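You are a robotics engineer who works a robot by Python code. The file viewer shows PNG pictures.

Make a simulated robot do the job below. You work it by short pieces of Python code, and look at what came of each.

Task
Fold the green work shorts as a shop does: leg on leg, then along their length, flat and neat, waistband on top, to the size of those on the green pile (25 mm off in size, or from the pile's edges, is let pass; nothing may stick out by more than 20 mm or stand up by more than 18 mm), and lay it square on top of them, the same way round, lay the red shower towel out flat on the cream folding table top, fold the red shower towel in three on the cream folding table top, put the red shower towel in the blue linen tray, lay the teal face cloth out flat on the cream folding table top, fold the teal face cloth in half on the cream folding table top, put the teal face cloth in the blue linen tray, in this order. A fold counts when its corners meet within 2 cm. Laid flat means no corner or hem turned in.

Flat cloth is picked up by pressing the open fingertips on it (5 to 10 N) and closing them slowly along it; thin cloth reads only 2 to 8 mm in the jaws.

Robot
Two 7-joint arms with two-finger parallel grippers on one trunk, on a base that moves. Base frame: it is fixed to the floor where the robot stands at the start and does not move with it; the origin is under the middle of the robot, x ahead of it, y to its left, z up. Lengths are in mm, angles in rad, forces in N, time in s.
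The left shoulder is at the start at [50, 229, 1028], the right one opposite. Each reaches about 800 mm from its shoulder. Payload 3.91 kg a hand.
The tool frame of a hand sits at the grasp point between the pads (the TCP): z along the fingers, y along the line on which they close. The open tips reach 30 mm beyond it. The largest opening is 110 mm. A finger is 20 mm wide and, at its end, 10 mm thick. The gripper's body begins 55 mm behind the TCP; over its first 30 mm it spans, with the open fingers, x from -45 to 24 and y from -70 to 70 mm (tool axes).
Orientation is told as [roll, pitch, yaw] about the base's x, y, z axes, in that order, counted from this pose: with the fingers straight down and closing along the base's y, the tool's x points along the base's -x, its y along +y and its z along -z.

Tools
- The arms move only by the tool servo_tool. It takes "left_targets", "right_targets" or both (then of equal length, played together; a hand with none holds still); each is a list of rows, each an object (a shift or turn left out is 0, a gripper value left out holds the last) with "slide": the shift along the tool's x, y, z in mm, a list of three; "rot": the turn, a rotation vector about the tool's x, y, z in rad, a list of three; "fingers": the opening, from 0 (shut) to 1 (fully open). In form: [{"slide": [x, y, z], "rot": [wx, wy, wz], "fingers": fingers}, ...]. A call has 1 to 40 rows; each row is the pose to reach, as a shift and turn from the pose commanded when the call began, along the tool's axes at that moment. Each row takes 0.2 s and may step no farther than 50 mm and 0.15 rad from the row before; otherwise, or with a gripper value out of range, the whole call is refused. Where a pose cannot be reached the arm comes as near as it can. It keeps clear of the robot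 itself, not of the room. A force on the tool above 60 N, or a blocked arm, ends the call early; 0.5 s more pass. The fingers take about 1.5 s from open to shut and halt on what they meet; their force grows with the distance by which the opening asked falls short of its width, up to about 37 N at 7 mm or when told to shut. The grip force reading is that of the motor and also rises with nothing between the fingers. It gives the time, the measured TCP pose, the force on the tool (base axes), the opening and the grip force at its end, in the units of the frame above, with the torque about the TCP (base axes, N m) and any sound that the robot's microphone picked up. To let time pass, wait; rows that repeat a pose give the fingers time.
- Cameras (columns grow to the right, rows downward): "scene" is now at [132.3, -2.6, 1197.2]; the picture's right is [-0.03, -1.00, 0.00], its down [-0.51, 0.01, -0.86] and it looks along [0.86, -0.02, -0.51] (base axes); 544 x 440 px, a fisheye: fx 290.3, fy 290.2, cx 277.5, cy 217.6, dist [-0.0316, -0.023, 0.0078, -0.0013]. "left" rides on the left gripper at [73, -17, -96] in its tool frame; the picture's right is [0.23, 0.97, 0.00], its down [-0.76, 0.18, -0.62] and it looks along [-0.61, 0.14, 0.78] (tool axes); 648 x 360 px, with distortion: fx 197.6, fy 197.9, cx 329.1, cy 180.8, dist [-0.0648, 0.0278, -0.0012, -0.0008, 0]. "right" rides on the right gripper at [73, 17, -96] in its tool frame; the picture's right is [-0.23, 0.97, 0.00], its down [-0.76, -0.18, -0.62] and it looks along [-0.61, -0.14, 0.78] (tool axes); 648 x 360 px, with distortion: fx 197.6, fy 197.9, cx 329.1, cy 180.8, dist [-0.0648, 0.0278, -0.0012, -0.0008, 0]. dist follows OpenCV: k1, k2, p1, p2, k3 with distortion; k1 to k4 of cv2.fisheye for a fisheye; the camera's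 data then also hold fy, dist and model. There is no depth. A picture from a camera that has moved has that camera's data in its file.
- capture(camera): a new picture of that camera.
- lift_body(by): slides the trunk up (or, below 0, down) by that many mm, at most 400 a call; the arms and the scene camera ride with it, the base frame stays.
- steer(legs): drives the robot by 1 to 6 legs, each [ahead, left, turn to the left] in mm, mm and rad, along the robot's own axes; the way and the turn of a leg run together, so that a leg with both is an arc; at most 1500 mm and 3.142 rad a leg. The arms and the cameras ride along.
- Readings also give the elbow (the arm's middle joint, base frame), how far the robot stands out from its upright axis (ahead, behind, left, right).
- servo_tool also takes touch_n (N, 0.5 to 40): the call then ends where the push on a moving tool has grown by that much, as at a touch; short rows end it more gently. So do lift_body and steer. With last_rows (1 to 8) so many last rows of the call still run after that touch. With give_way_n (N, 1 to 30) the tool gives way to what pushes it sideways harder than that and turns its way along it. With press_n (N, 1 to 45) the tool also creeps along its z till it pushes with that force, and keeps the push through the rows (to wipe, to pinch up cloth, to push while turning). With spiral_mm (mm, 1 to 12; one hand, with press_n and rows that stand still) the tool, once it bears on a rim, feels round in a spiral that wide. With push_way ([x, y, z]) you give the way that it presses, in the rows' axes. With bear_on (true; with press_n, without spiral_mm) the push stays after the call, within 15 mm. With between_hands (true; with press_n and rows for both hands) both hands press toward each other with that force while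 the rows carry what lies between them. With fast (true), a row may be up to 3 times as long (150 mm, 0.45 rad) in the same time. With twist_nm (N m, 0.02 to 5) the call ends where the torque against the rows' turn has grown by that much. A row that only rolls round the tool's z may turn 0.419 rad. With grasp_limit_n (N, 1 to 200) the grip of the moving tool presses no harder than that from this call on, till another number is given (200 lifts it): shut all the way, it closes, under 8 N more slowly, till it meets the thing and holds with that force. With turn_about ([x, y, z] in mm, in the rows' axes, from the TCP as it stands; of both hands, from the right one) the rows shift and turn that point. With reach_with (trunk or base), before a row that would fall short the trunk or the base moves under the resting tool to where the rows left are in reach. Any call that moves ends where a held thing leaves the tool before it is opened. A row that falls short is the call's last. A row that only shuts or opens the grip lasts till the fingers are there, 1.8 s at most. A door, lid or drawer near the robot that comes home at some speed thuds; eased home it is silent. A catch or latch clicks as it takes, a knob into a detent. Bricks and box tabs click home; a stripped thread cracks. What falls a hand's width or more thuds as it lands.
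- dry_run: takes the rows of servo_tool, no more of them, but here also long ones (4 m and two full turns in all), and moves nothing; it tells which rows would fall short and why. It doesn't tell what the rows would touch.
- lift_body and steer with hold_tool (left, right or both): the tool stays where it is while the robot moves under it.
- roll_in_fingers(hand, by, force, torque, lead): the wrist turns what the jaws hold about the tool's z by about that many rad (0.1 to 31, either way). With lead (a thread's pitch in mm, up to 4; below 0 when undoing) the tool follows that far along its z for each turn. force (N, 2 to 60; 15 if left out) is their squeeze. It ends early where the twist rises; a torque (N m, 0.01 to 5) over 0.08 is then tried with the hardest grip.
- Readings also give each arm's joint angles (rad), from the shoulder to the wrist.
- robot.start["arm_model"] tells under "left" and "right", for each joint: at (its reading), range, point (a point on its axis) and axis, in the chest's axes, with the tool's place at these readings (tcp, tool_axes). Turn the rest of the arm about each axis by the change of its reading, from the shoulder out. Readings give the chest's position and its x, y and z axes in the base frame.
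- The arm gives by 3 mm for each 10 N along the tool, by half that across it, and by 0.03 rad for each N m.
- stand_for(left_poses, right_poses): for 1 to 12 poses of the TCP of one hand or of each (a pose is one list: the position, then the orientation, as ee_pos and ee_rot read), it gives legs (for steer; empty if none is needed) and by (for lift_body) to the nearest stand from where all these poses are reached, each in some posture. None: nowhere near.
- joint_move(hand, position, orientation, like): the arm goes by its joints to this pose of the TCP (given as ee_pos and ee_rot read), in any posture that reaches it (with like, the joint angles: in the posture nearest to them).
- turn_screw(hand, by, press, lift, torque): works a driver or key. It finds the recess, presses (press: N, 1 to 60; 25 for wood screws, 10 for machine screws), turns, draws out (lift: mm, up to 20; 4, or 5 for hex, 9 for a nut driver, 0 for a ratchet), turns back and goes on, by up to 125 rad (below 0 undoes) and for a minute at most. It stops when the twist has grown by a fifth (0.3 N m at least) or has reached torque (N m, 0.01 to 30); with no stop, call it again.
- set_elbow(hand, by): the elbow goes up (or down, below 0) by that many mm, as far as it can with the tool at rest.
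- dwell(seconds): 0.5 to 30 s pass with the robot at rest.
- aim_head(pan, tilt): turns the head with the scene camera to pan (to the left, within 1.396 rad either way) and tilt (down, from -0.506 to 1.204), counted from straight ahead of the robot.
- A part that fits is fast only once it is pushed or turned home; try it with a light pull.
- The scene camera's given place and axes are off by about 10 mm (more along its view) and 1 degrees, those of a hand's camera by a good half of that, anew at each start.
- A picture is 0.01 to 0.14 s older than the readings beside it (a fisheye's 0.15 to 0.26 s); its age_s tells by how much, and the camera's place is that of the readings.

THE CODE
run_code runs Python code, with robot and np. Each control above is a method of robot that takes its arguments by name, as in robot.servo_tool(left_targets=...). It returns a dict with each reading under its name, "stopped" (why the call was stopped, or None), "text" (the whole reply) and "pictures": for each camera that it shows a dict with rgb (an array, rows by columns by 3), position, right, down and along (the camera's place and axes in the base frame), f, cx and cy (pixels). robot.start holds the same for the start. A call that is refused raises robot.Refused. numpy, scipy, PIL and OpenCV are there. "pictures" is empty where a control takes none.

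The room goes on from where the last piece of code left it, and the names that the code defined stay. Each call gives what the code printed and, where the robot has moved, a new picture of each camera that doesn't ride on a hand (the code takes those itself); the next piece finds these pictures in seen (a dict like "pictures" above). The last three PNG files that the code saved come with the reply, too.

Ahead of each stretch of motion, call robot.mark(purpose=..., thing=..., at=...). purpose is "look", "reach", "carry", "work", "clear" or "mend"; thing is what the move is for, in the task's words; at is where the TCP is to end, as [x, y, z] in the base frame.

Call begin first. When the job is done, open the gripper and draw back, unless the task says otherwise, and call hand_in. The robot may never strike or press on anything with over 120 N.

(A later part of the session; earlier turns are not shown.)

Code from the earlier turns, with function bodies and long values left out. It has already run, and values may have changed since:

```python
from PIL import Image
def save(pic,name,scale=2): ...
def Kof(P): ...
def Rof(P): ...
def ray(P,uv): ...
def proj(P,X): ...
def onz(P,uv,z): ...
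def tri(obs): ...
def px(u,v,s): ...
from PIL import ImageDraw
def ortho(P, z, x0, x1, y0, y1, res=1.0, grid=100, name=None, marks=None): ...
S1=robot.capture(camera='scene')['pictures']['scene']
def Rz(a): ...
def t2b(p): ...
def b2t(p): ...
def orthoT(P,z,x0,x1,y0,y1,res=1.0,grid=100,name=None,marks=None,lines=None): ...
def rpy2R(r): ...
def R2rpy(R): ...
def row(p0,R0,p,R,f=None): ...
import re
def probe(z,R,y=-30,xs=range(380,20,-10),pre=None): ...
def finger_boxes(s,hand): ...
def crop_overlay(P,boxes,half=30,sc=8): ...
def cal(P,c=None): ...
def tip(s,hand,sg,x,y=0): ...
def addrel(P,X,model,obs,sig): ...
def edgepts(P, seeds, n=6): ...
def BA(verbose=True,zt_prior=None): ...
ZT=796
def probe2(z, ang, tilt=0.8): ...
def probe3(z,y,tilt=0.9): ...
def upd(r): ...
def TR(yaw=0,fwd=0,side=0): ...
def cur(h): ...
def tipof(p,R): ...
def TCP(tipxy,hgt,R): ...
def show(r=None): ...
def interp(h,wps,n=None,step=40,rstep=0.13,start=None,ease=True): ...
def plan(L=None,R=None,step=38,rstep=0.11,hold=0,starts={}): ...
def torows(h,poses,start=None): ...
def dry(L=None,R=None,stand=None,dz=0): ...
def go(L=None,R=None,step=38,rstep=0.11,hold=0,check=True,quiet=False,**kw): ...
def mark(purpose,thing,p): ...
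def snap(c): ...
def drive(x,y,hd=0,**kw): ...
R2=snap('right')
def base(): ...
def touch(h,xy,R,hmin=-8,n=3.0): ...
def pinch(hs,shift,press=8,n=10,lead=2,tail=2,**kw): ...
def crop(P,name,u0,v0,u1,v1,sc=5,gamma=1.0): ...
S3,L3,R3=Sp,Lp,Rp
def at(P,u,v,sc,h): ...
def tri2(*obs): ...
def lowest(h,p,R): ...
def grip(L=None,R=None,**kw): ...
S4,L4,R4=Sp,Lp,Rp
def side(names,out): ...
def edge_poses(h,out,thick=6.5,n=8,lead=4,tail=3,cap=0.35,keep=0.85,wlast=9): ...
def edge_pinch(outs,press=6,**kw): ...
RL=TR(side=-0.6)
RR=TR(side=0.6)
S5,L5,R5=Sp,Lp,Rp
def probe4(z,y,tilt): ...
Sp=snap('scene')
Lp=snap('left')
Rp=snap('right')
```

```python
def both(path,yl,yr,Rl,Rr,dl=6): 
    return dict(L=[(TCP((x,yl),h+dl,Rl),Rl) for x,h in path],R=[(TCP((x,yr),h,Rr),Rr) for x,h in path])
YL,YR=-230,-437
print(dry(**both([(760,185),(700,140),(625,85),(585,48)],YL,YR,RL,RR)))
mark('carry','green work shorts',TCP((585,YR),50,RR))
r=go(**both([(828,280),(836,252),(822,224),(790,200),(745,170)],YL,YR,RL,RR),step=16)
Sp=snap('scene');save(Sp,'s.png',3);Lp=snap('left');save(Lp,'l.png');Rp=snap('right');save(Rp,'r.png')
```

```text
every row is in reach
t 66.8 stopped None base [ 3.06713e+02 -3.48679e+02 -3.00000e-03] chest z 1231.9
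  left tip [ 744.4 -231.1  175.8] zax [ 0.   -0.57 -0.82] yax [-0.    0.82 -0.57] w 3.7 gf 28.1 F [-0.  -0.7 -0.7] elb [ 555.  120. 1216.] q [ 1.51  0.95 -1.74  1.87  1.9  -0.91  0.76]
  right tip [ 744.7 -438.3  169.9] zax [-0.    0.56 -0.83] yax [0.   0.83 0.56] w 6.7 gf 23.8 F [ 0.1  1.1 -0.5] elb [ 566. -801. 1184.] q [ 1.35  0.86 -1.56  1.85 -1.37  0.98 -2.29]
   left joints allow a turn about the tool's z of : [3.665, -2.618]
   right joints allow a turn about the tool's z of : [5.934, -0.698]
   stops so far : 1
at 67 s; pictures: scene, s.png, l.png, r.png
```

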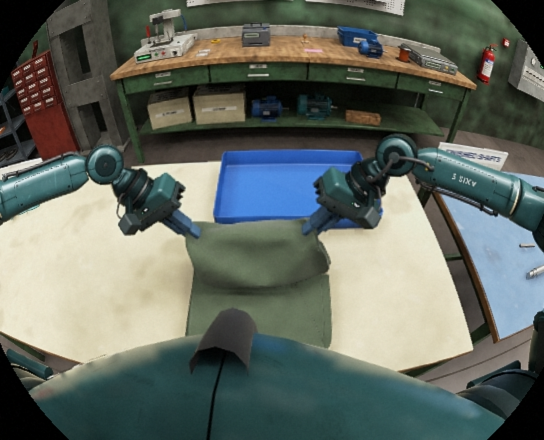

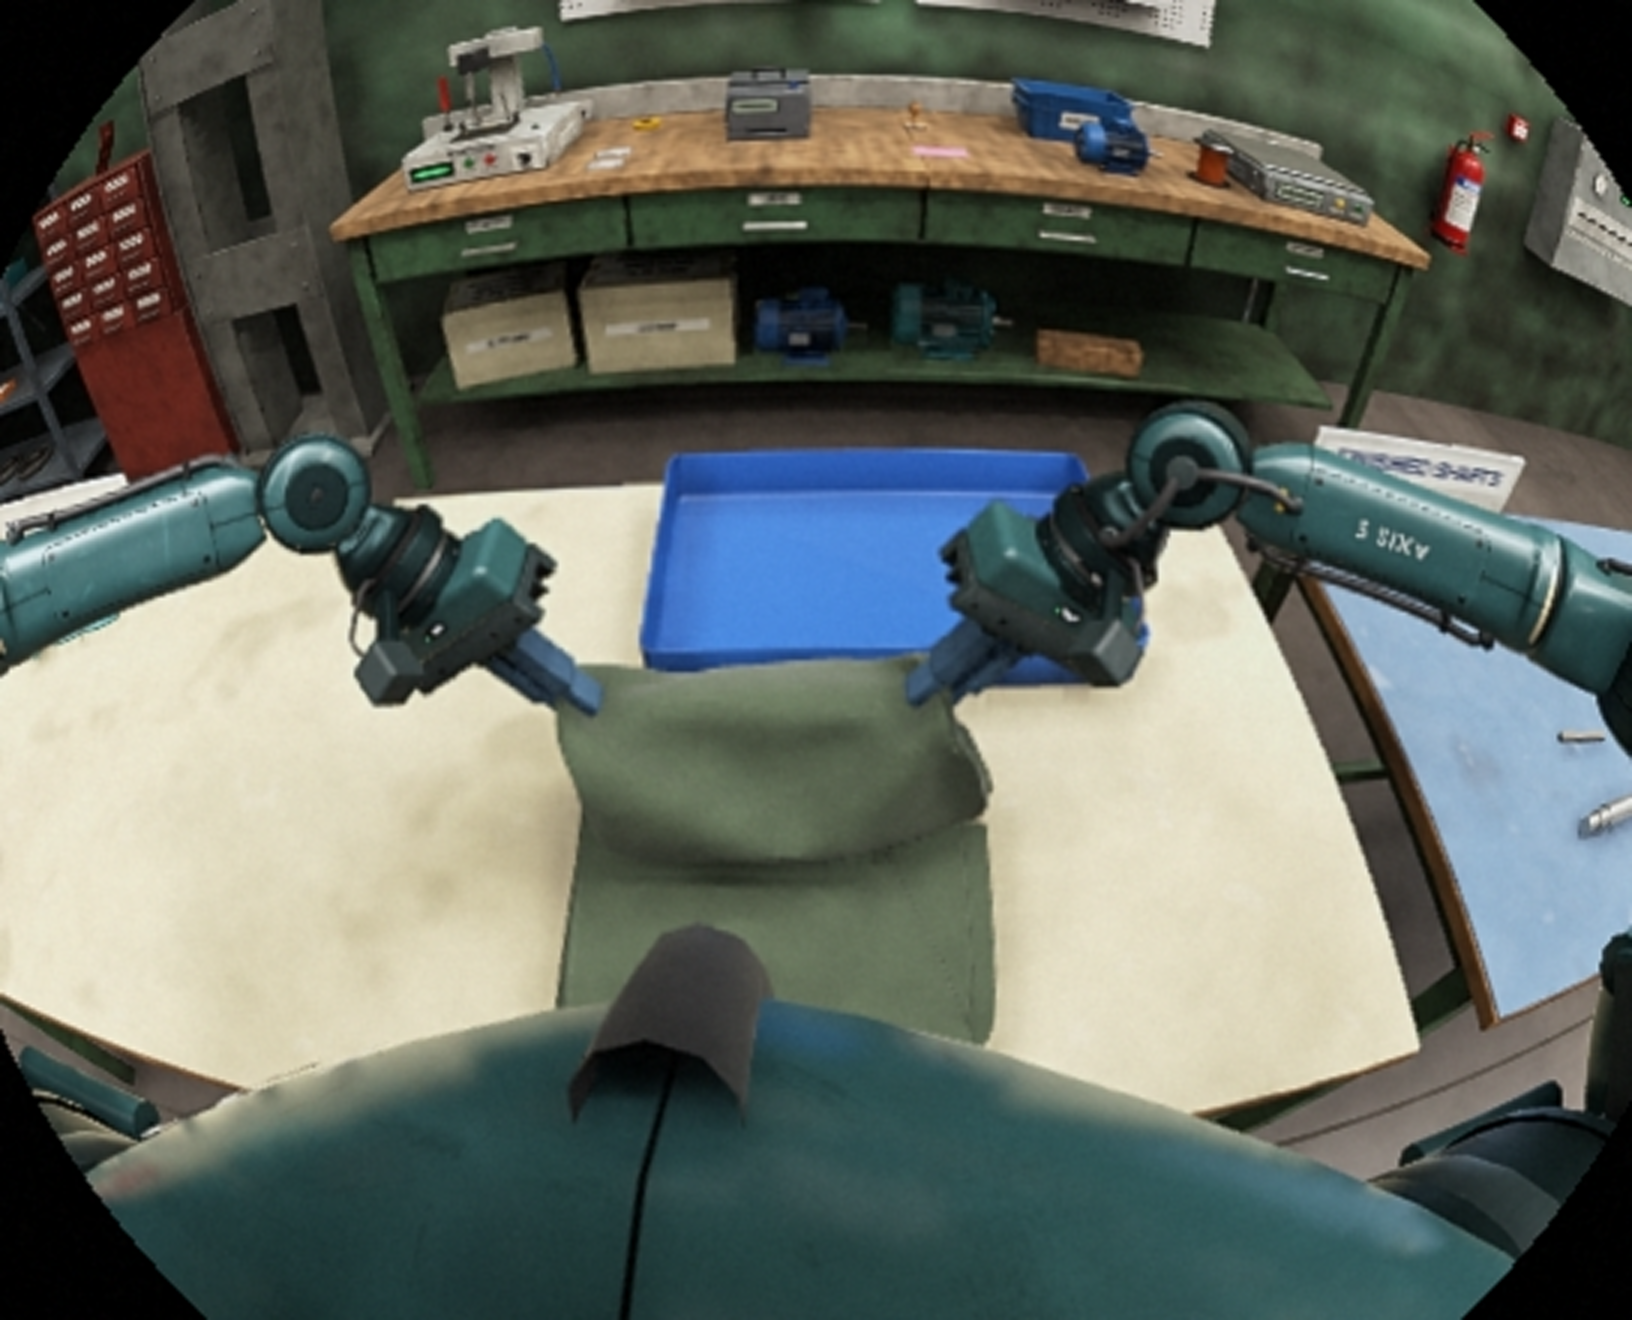

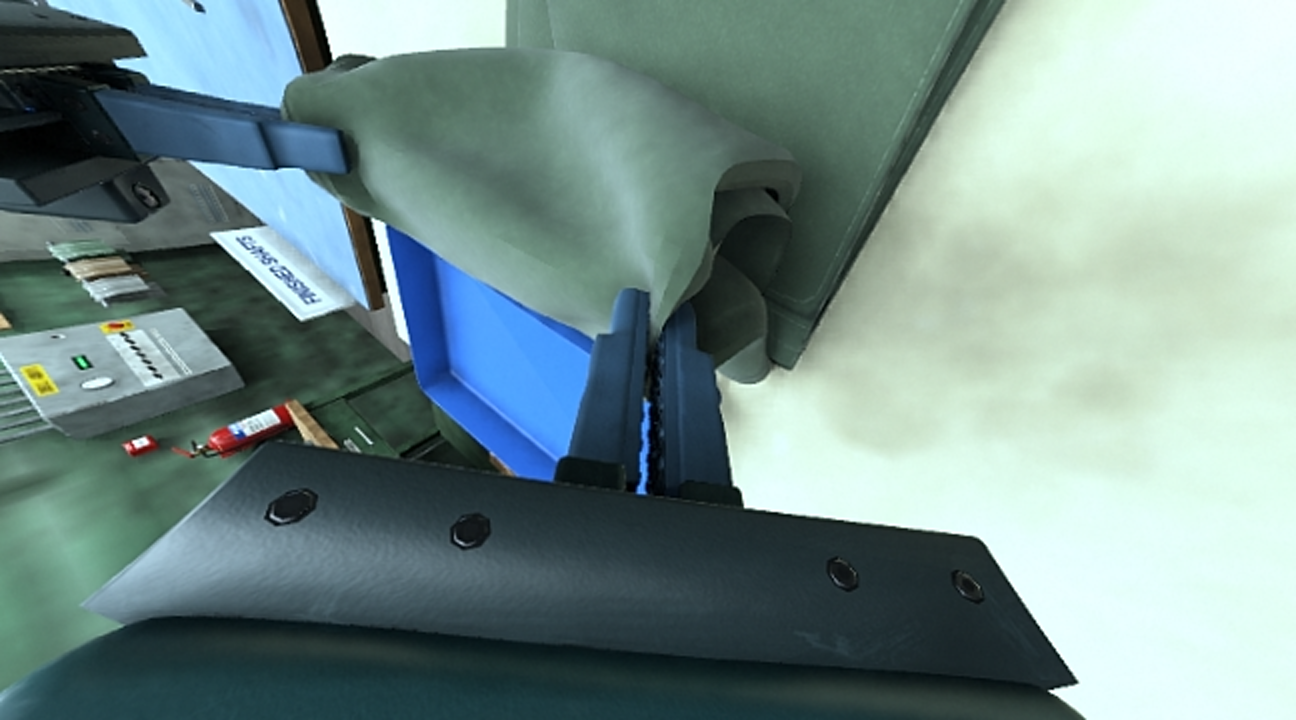

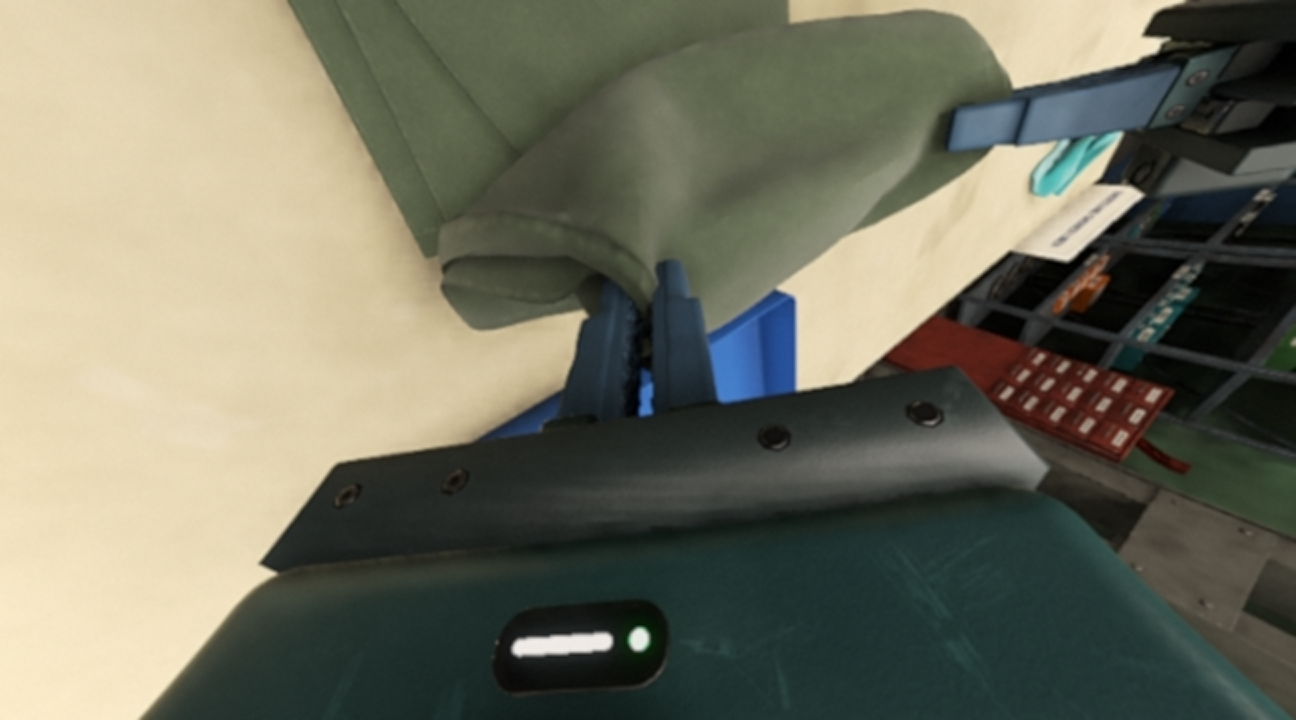

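```python
YL,YR=-228,-435
r=go(**both([(690,138),(630,95),(595,62)],YL,YR,RL,RR),step=16)
Sp=snap('scene');save(Sp,'s.png',3);Lp=snap('left');save(Lp,'l.png');Rp=snap('right');save(Rp,'r.png')
```

```text
t 69.6 stopped None base [ 3.06674e+02 -3.48587e+02 -3.00000e-03] chest z 1232.9
  left tip [ 595.1 -226.9   69.2] zax [ 0.   -0.56 -0.83] yax [ 0.    0.83 -0.56] w 3.7 gf 27.6 F [ 1.  -0.2 -0.5] elb [ 503.  150. 1182.] q [ 1.28  1.12 -2.    2.24  1.28 -0.58  1.1 ]
  right tip [ 595.9 -433.6   62.5] zax [ 0.01  0.57 -0.82] yax [-0.    0.82  0.57] w 6.7 gf 24.0 F [1.  0.5 0.2] elb [ 511. -830. 1140.] q [ 1.06  1.   -1.77  2.22 -1.99  0.68 -1.92]
   left joints allow a turn about the tool's z of : [4.363, -1.92]
   right joints allow a turn about the tool's z of : [5.76, -1.745]
   stops so far : 1
at 70 s; pictures: scene, s.png, l.png, r.png
```

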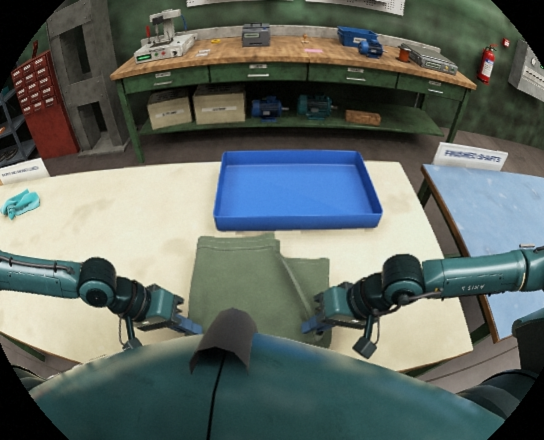

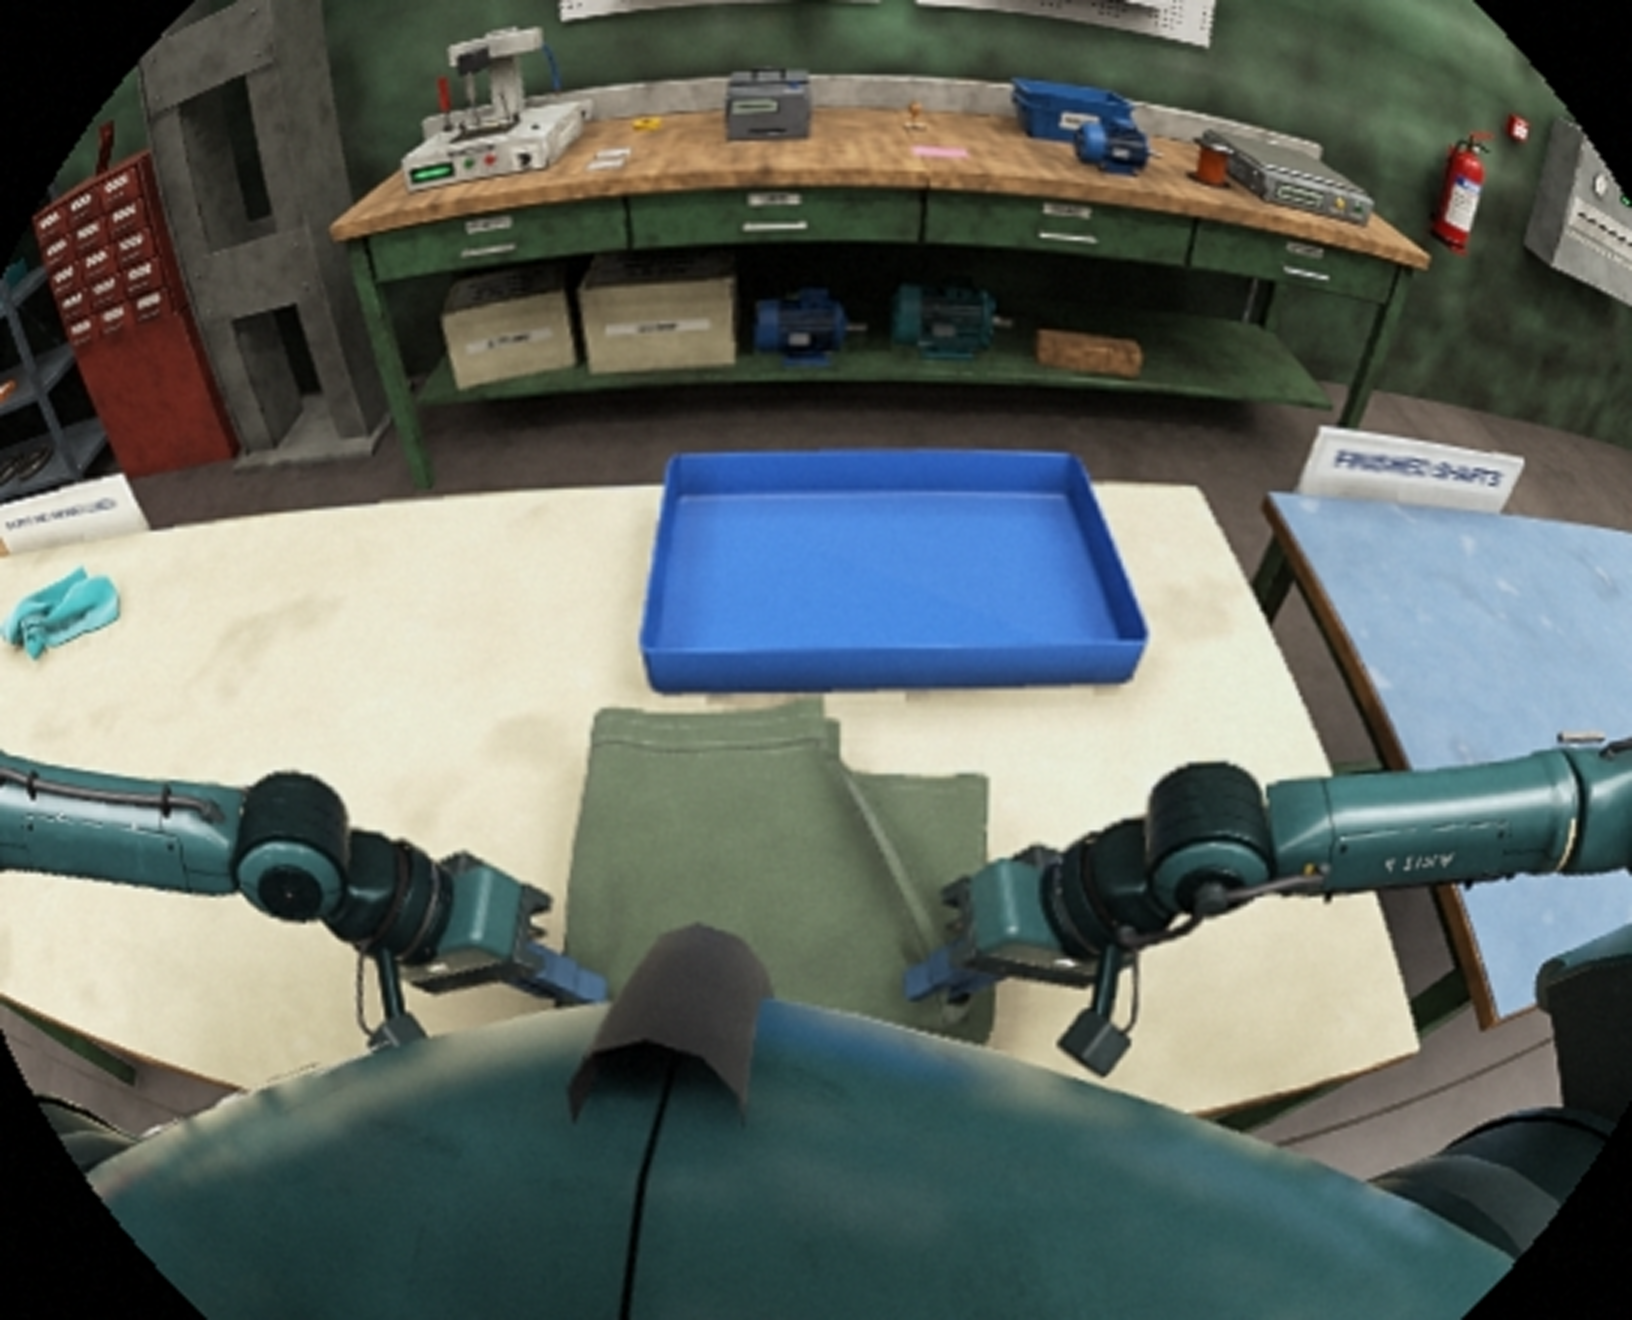

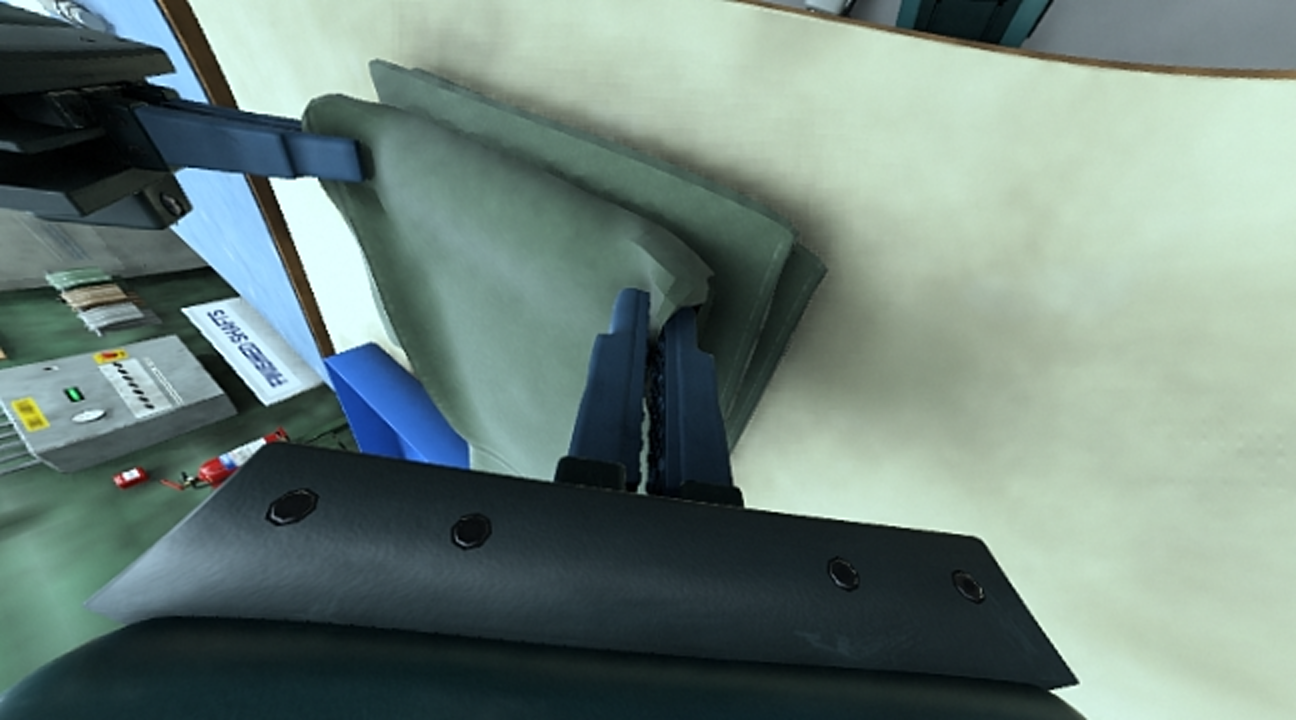

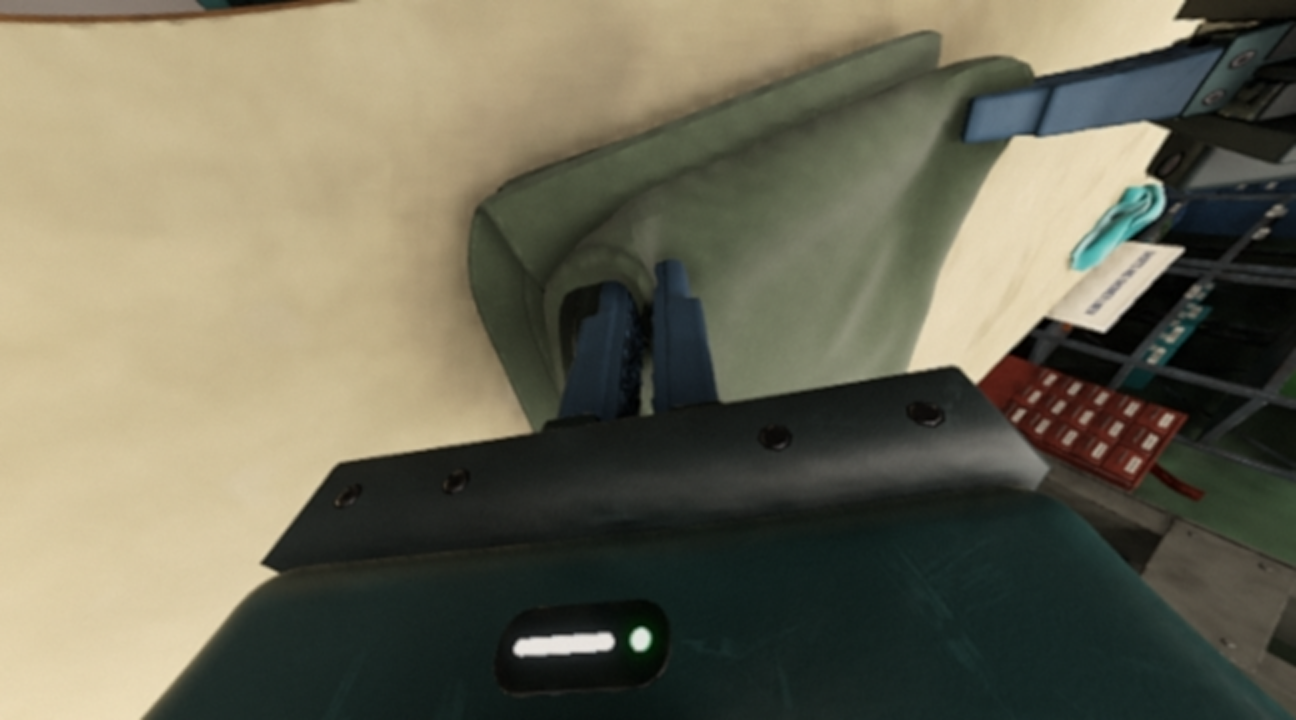

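```python
def outline(name,x0,x1,y0,y1,res,pts,col=(255,0,0)):
    I=Image.open(name);D=ImageDraw.Draw(I);q=[((y1-p[1])/res,(x1-p[0])/res) for p in pts];D.line(q+[q[0]],fill=col,width=1);I.save(name)
PILE=[(826,-192),(828,-382),(788,-384),(757,-404),(757,-481),(745,-481),(745,-502),(590,-488),(559,-473),(556,-201)]
def pileview(P,h,name):
    orthoT(cal(P),ZT+h,500,900,-560,-130,0.5,grid=50,name=name);outline(name,500,900,-560,-130,0.5,PILE)
pileview(Sp,38,'s.png');pileview(Lp,45,'l.png');pileview(Rp,45,'r.png')
```

```text
at 70 s; pictures: s.png, l.png, r.png
```

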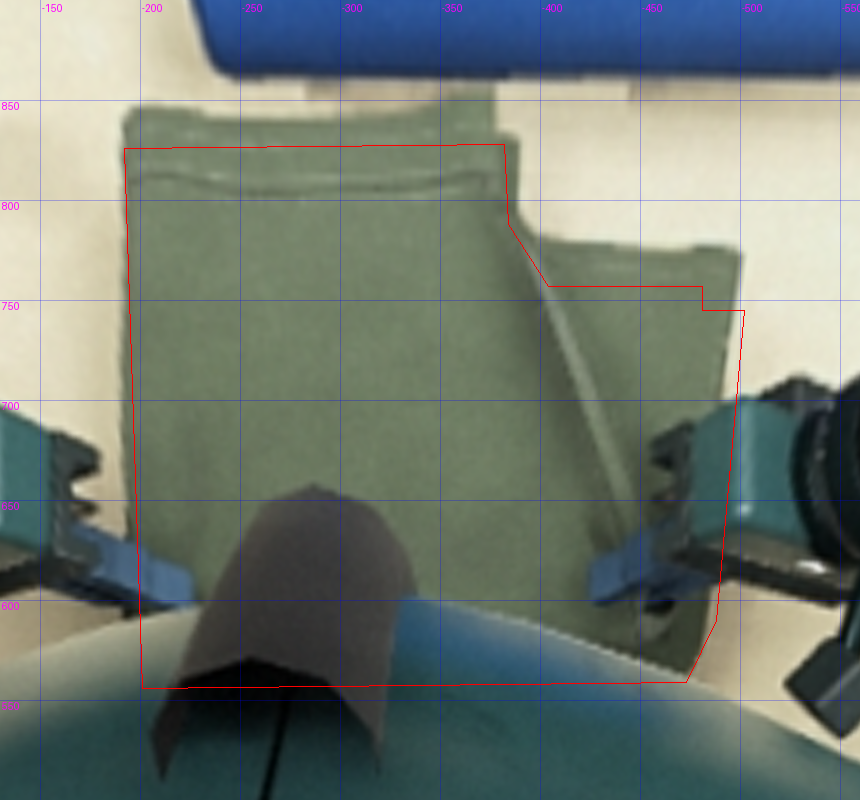

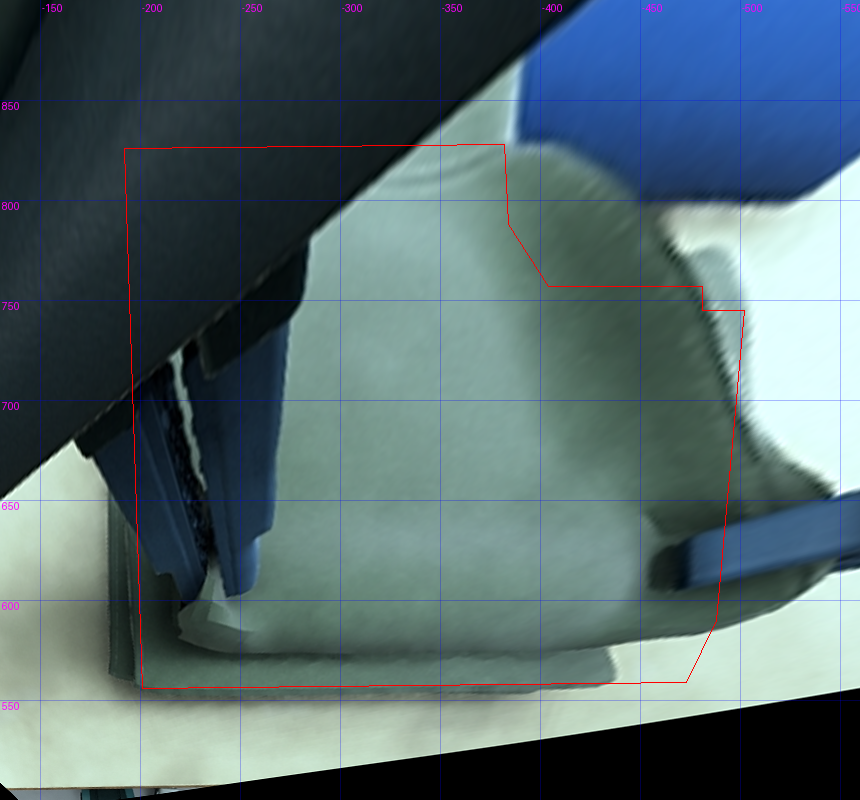

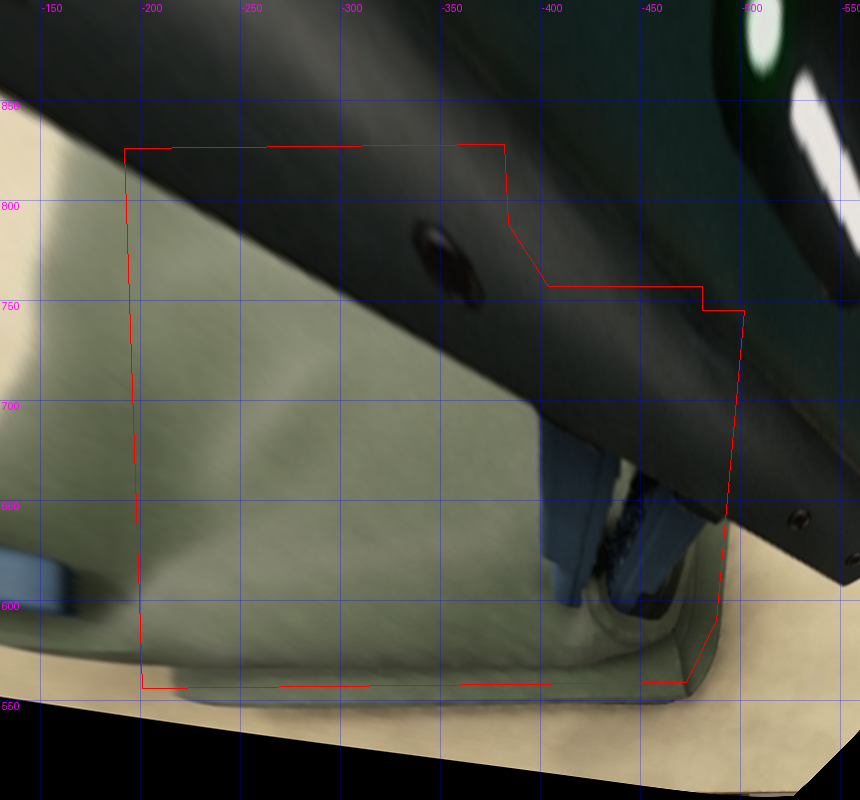

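```python
r=go(**both([(586,52),(582,45)],YL+1,YR-1,RL,RR),step=8,quiet=True)
mark('clear','green work shorts',TCP((620,-520),130,TR(side=0.2)))
grip(L=0.17,R=0.2)
Ra=TR(side=-0.25);Rb=TR(side=0.25)
r=go(L=[(TCP((582,-205),52,RL),RL),(TCP((583,-178),56,RL),RL),(TCP((640,-140),130,Ra),Ra)],
     R=[(TCP((582,-460),47,RR),RR),(TCP((583,-490),52,RR),RR),(TCP((640,-530),125,Rb),Rb)],step=18)
Sp=snap('scene');Lp=snap('left');Rp=snap('right');pileview(Sp,38,'s.png');save(Lp,'l.png');save(Rp,'r.png')
```

```text
t 74.7 stopped None base [ 3.06267e+02 -3.48650e+02 -3.00000e-03] chest z 1233.3
  left tip [ 639.9 -139.7  128.5] zax [-0.01 -0.24 -0.97] yax [-0.    0.97 -0.24] w 18.7 gf 0.1 F [-0.1  0.1 -0.5] elb [ 493.  159. 1225.] q [ 1.56  1.19 -1.92  2.24  1.47 -1.08  1.04]
  right tip [ 637.9 -531.1  117.9] zax [-0.02  0.23 -0.97] yax [0.01 0.97 0.23] w 21.8 gf 0.1 F [-0.1  0.1  0.2] elb [ 510. -844. 1191.] q [ 1.32  1.09 -1.69  2.22 -1.76  1.18 -2.  ]
   left joints allow a turn about the tool's z of : [4.014, -1.92]
   right joints allow a turn about the tool's z of : [5.061, -1.047]
   stops so far : 1
at 75 s; pictures: scene, s.png, l.png, r.png
```

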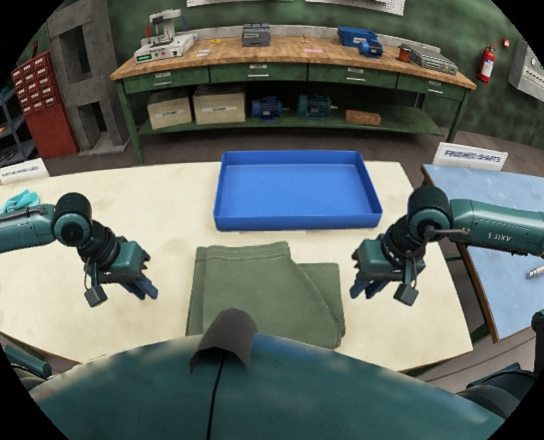

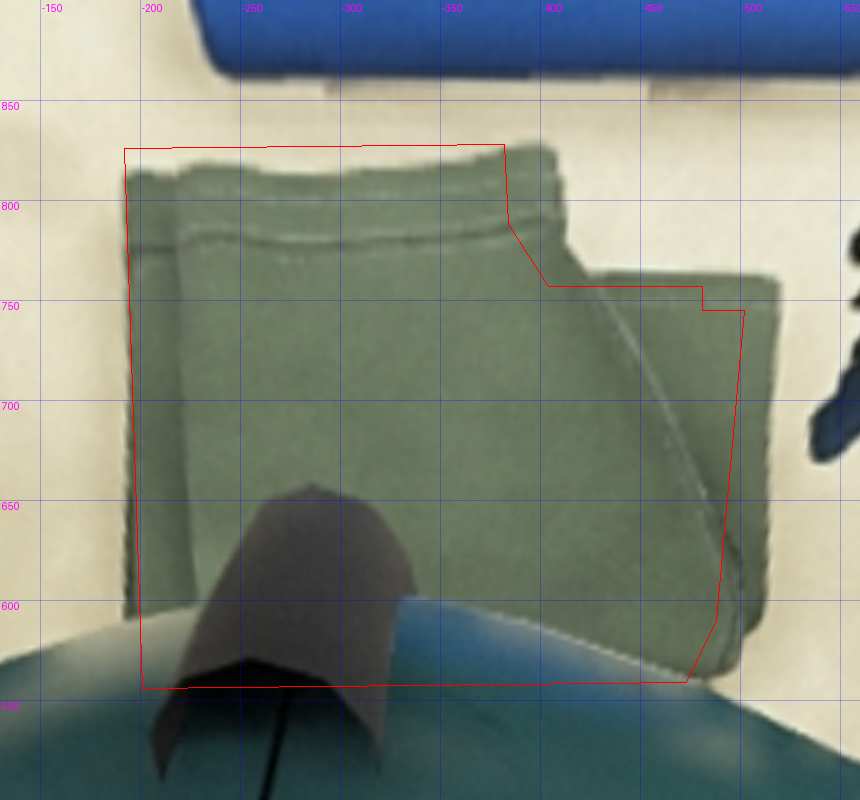

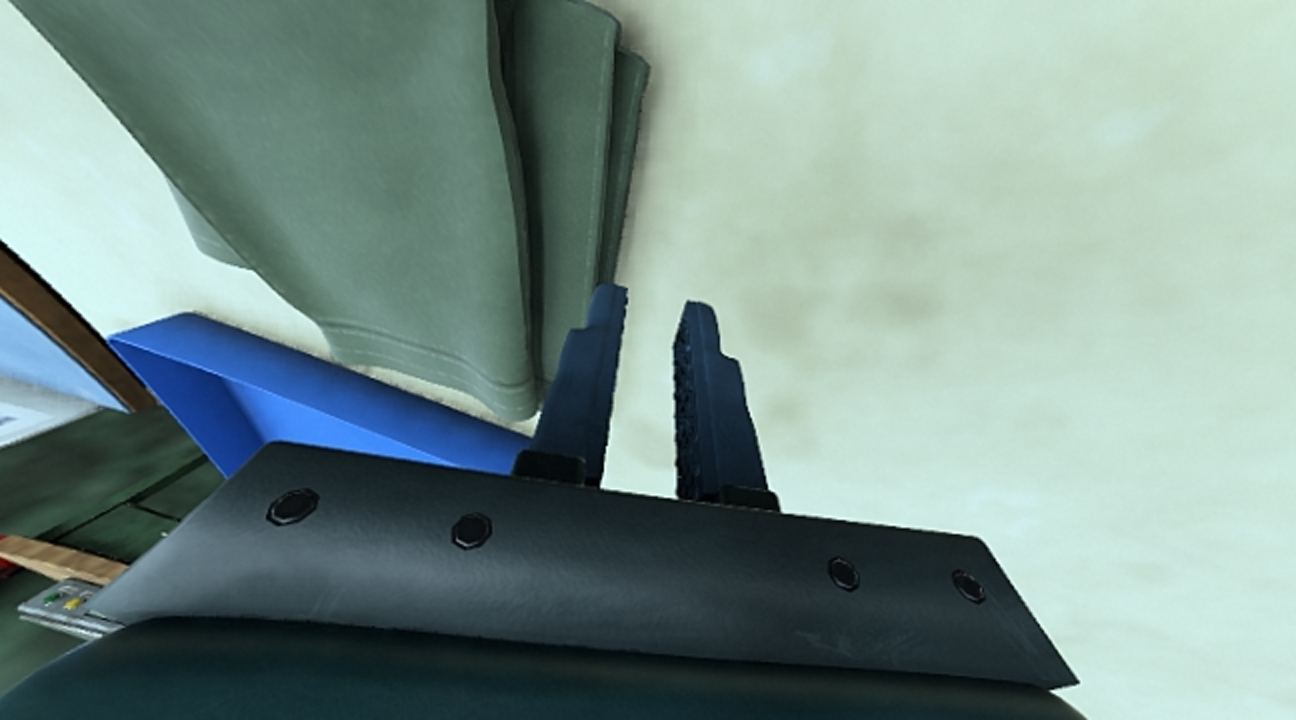

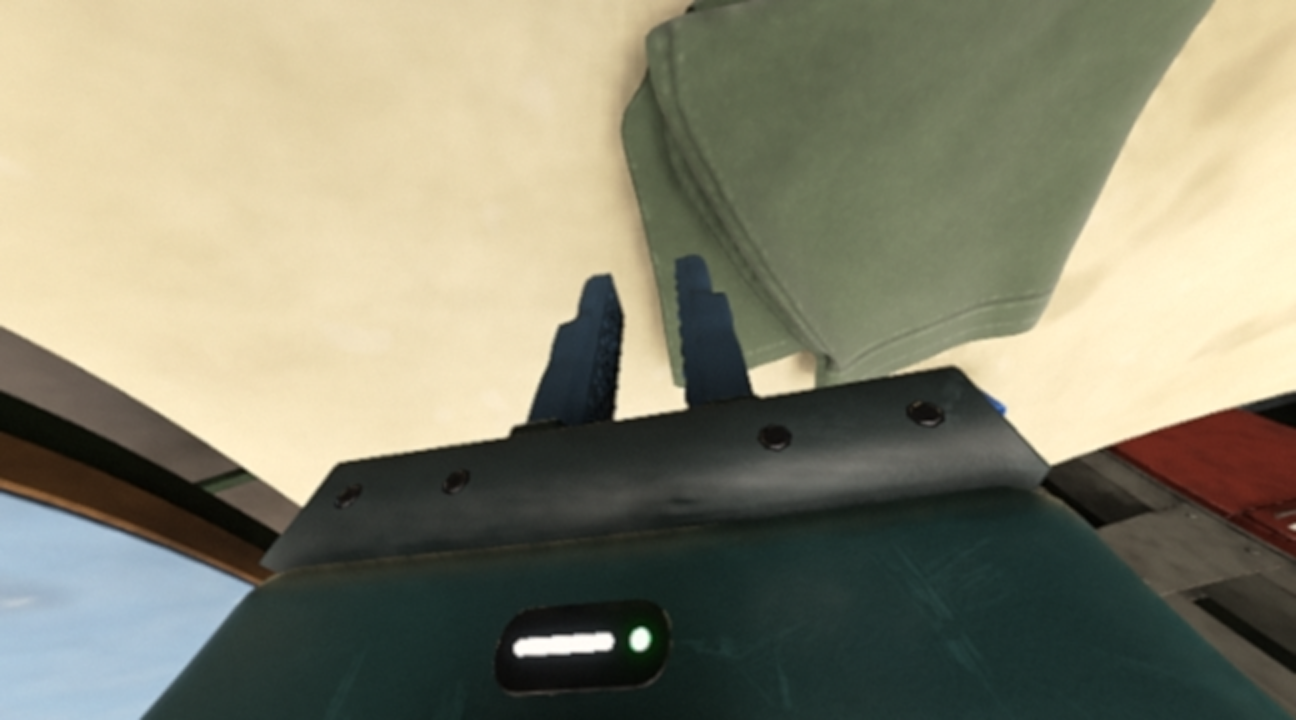

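```python
Rg=TR(side=-0.68)
mark('mend','green work shorts',TCP((675,-240),49,Rg))
r=go(L=[(TCP((670,-185),85,TR(side=-0.55)),TR(side=-0.55),0.33),(TCP((675,-215),56,Rg),Rg,0.33)],step=22)
Lp=snap('left');save(Lp,'l.png');pileview(Lp,38,'s.png')
```

```text
t 76.1 stopped None base [ 3.06397e+02 -3.48703e+02 -3.00000e-03] chest z 1233.3
  left tip [ 675.7 -215.2   54.7] zax [-0.   -0.62 -0.78] yax [ 0.01  0.78 -0.62] w 36.5 gf 0.0 F [ 0.3  0.2 -0.5] elb [ 522.  136. 1167.] q [ 1.22  1.03 -1.86  1.92  1.8  -0.6   0.56]
  right tip [ 637.9 -531.4  117.5] zax [-0.02  0.23 -0.97] yax [0.01 0.97 0.23] w 21.8 gf 0.0 F [-0.4  0.1  0.1] elb [ 510. -844. 1191.] q [ 1.32  1.09 -1.69  2.22 -1.76  1.18 -2.  ]
   left joints allow a turn about the tool's z of : [3.491, -2.967]
   stops so far : 1
at 76 s; pictures: scene, l.png, s.png
```

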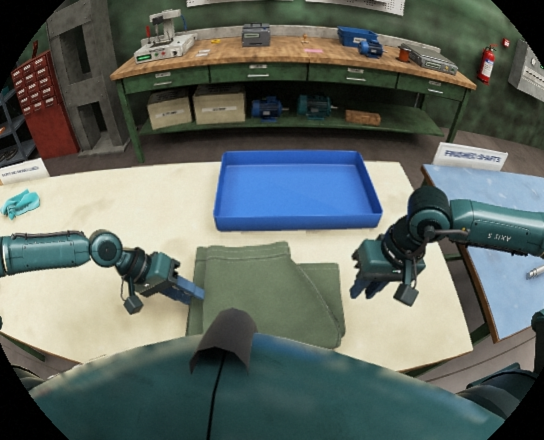

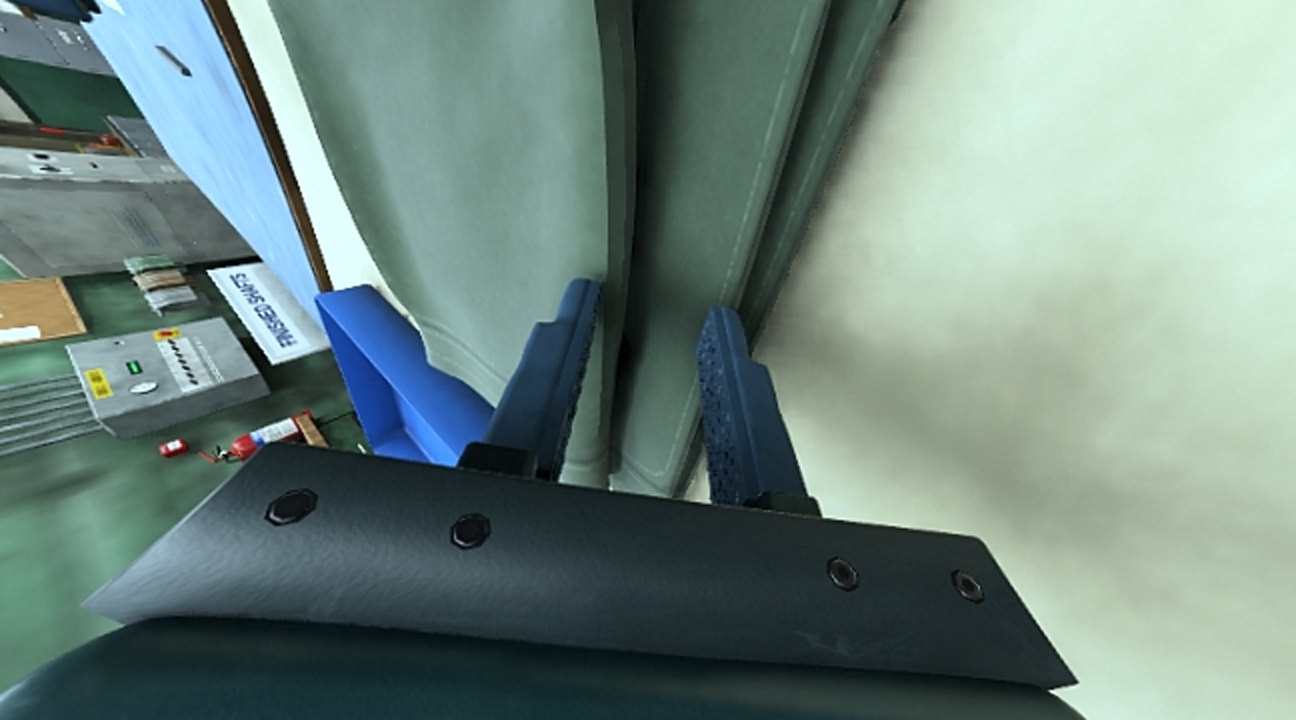

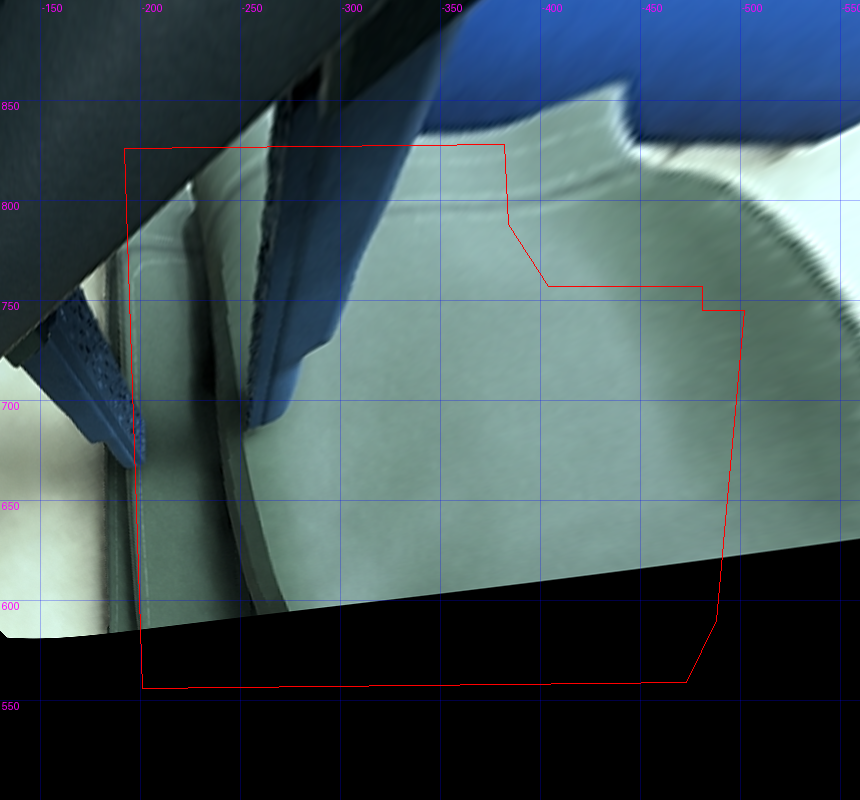

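```python
Sp=snap('scene');crop(Sp,'s.png',170,225,360,360,8,0.8)
def cross(P,uvs,sc,Q,line,scq):
    "intersect rays of P with the plane that Q's image line spans"
    Qc=cal(Q);d=ray(Qc,[px(*a,scq) for a in line]);n=np.cross(d[0],d[1]);Pc=cal(P);e=ray(Pc,[px(*a,sc) for a in uvs])
    t=((Qc['position']-Pc['position'])@n)/(e@n);return (b2t(Pc['position']+e*t[:,None])-[0,0,ZT]).round(0)
print(b2t(cal(Lp)['position'])-[0,0,ZT],b2t(cal(Sp)['position'])-[0,0,ZT])
line=[proj(cal(Sp),t2b([800,-218,ZT+38]))[0],proj(cal(Sp),t2b([610,-226,ZT+38]))[0]]
print(cross(Lp,[(597,5),(604,100),(608,250),(605,400),(633,5),(636,100),(630,270),(615,400)],2,Sp,line,1))
```

```text
[ 603.95373051 -153.0441735   153.20699145] [ 414.17326526 -365.24245966  586.30209286]
[[ 598. -235.   74.]
 [ 616. -233.   70.]
 [ 655. -230.   64.]
 [ 723. -226.   57.]
 [ 596. -233.   65.]
 [ 614. -231.   61.]
 [ 663. -228.   54.]
 [ 725. -224.   51.]]
at 76 s; pictures: s.png
```

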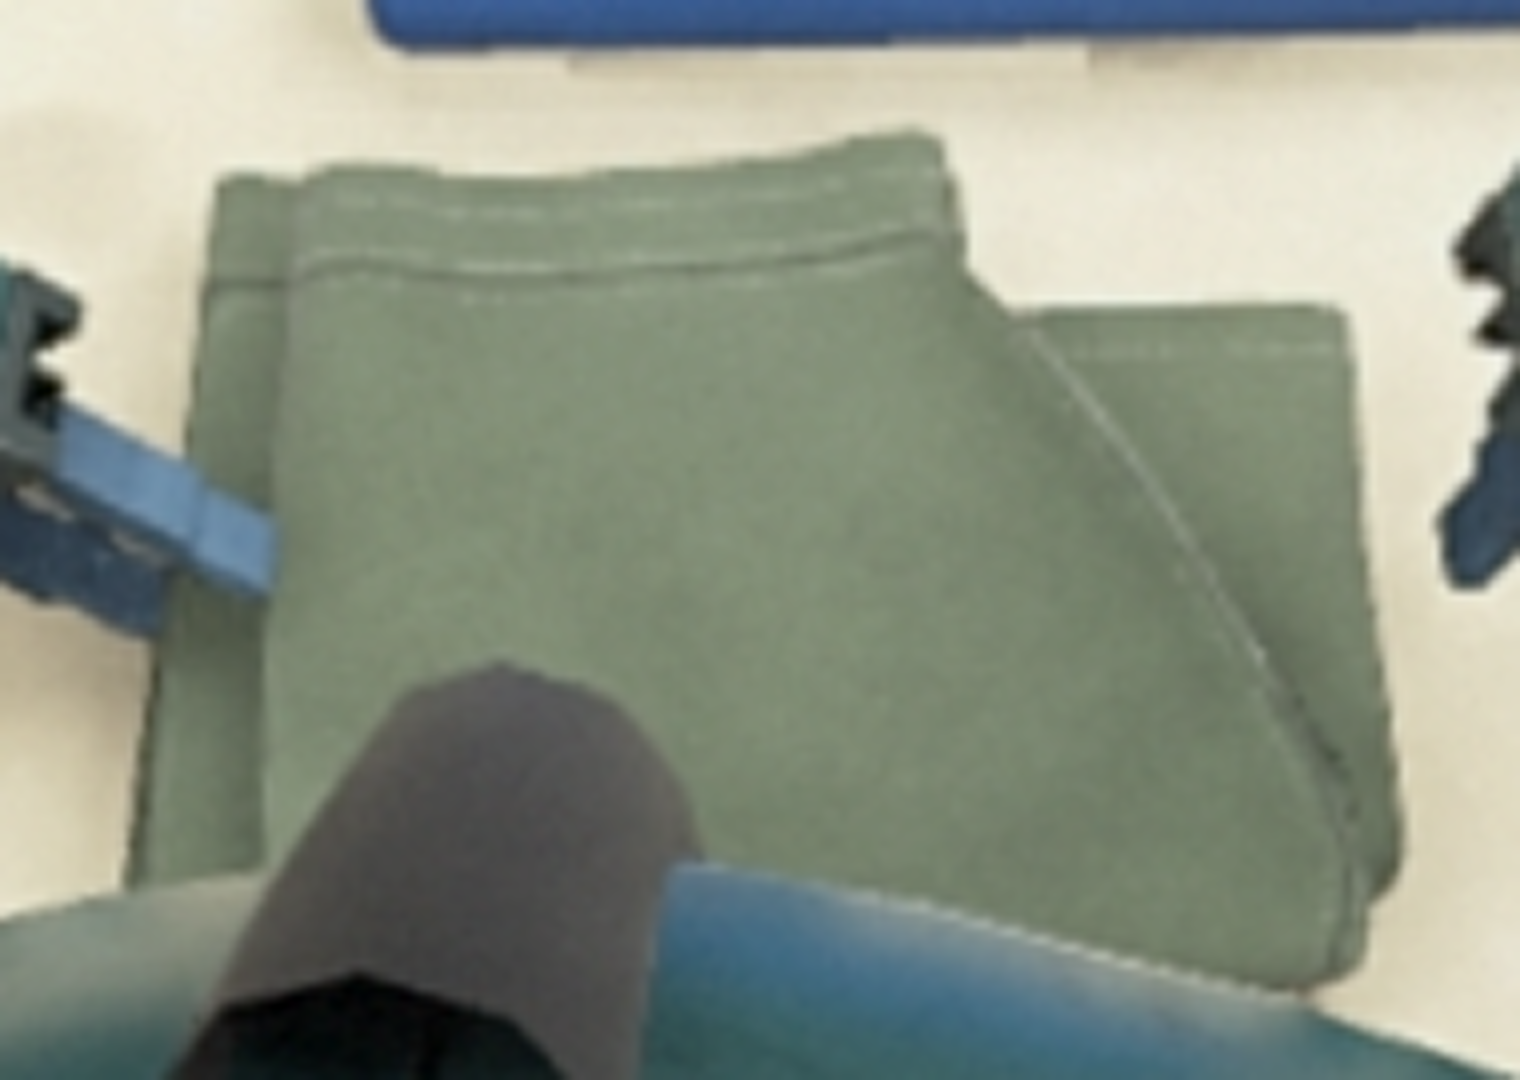

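```python
Rg=TR(side=-0.98)
r=go(L=[(TCP((675,-226),56,TR(side=-0.9)),TR(side=-0.9)),(TCP((675,-248),53,Rg),Rg)],step=14,quiet=True)
Lp=snap('left');save(Lp,'l.png')
grip(L=0.0);show()
Sp=snap('scene');pileview(Sp,38,'s.png');Lp=snap('left');save(Lp,'r.png')
```

```text
t 78.7 stopped None base [ 3.06490e+02 -3.48664e+02 -3.00000e-03] chest z 1233.3
  left tip [ 674.  -247.8   53.7] zax [ 0.   -0.83 -0.55] yax [-0.    0.55 -0.83] w 0.0 gf 26.1 F [ 0.1 -0.1 -0.4] elb [ 501.  132. 1121.] q [ 0.9   1.01 -1.61  1.79  2.28 -0.56  0.  ]
  right tip [ 637.8 -531.2  117.7] zax [-0.02  0.23 -0.97] yax [0.01 0.97 0.23] w 21.8 gf 0.1 F [-0.2  0.2  0.1] elb [ 510. -844. 1191.] q [ 1.32  1.09 -1.69  2.23 -1.76  1.18 -2.  ]
   left_mean force : [0.97, 1.25, 3.34]
   right_mean force : [-0.06, 0.18, 0.19]
   left joints allow a turn about the tool's z of : [3.142, -3.316]
   stops so far : 1
at 79 s; pictures: scene, l.png, s.png, r.png
```

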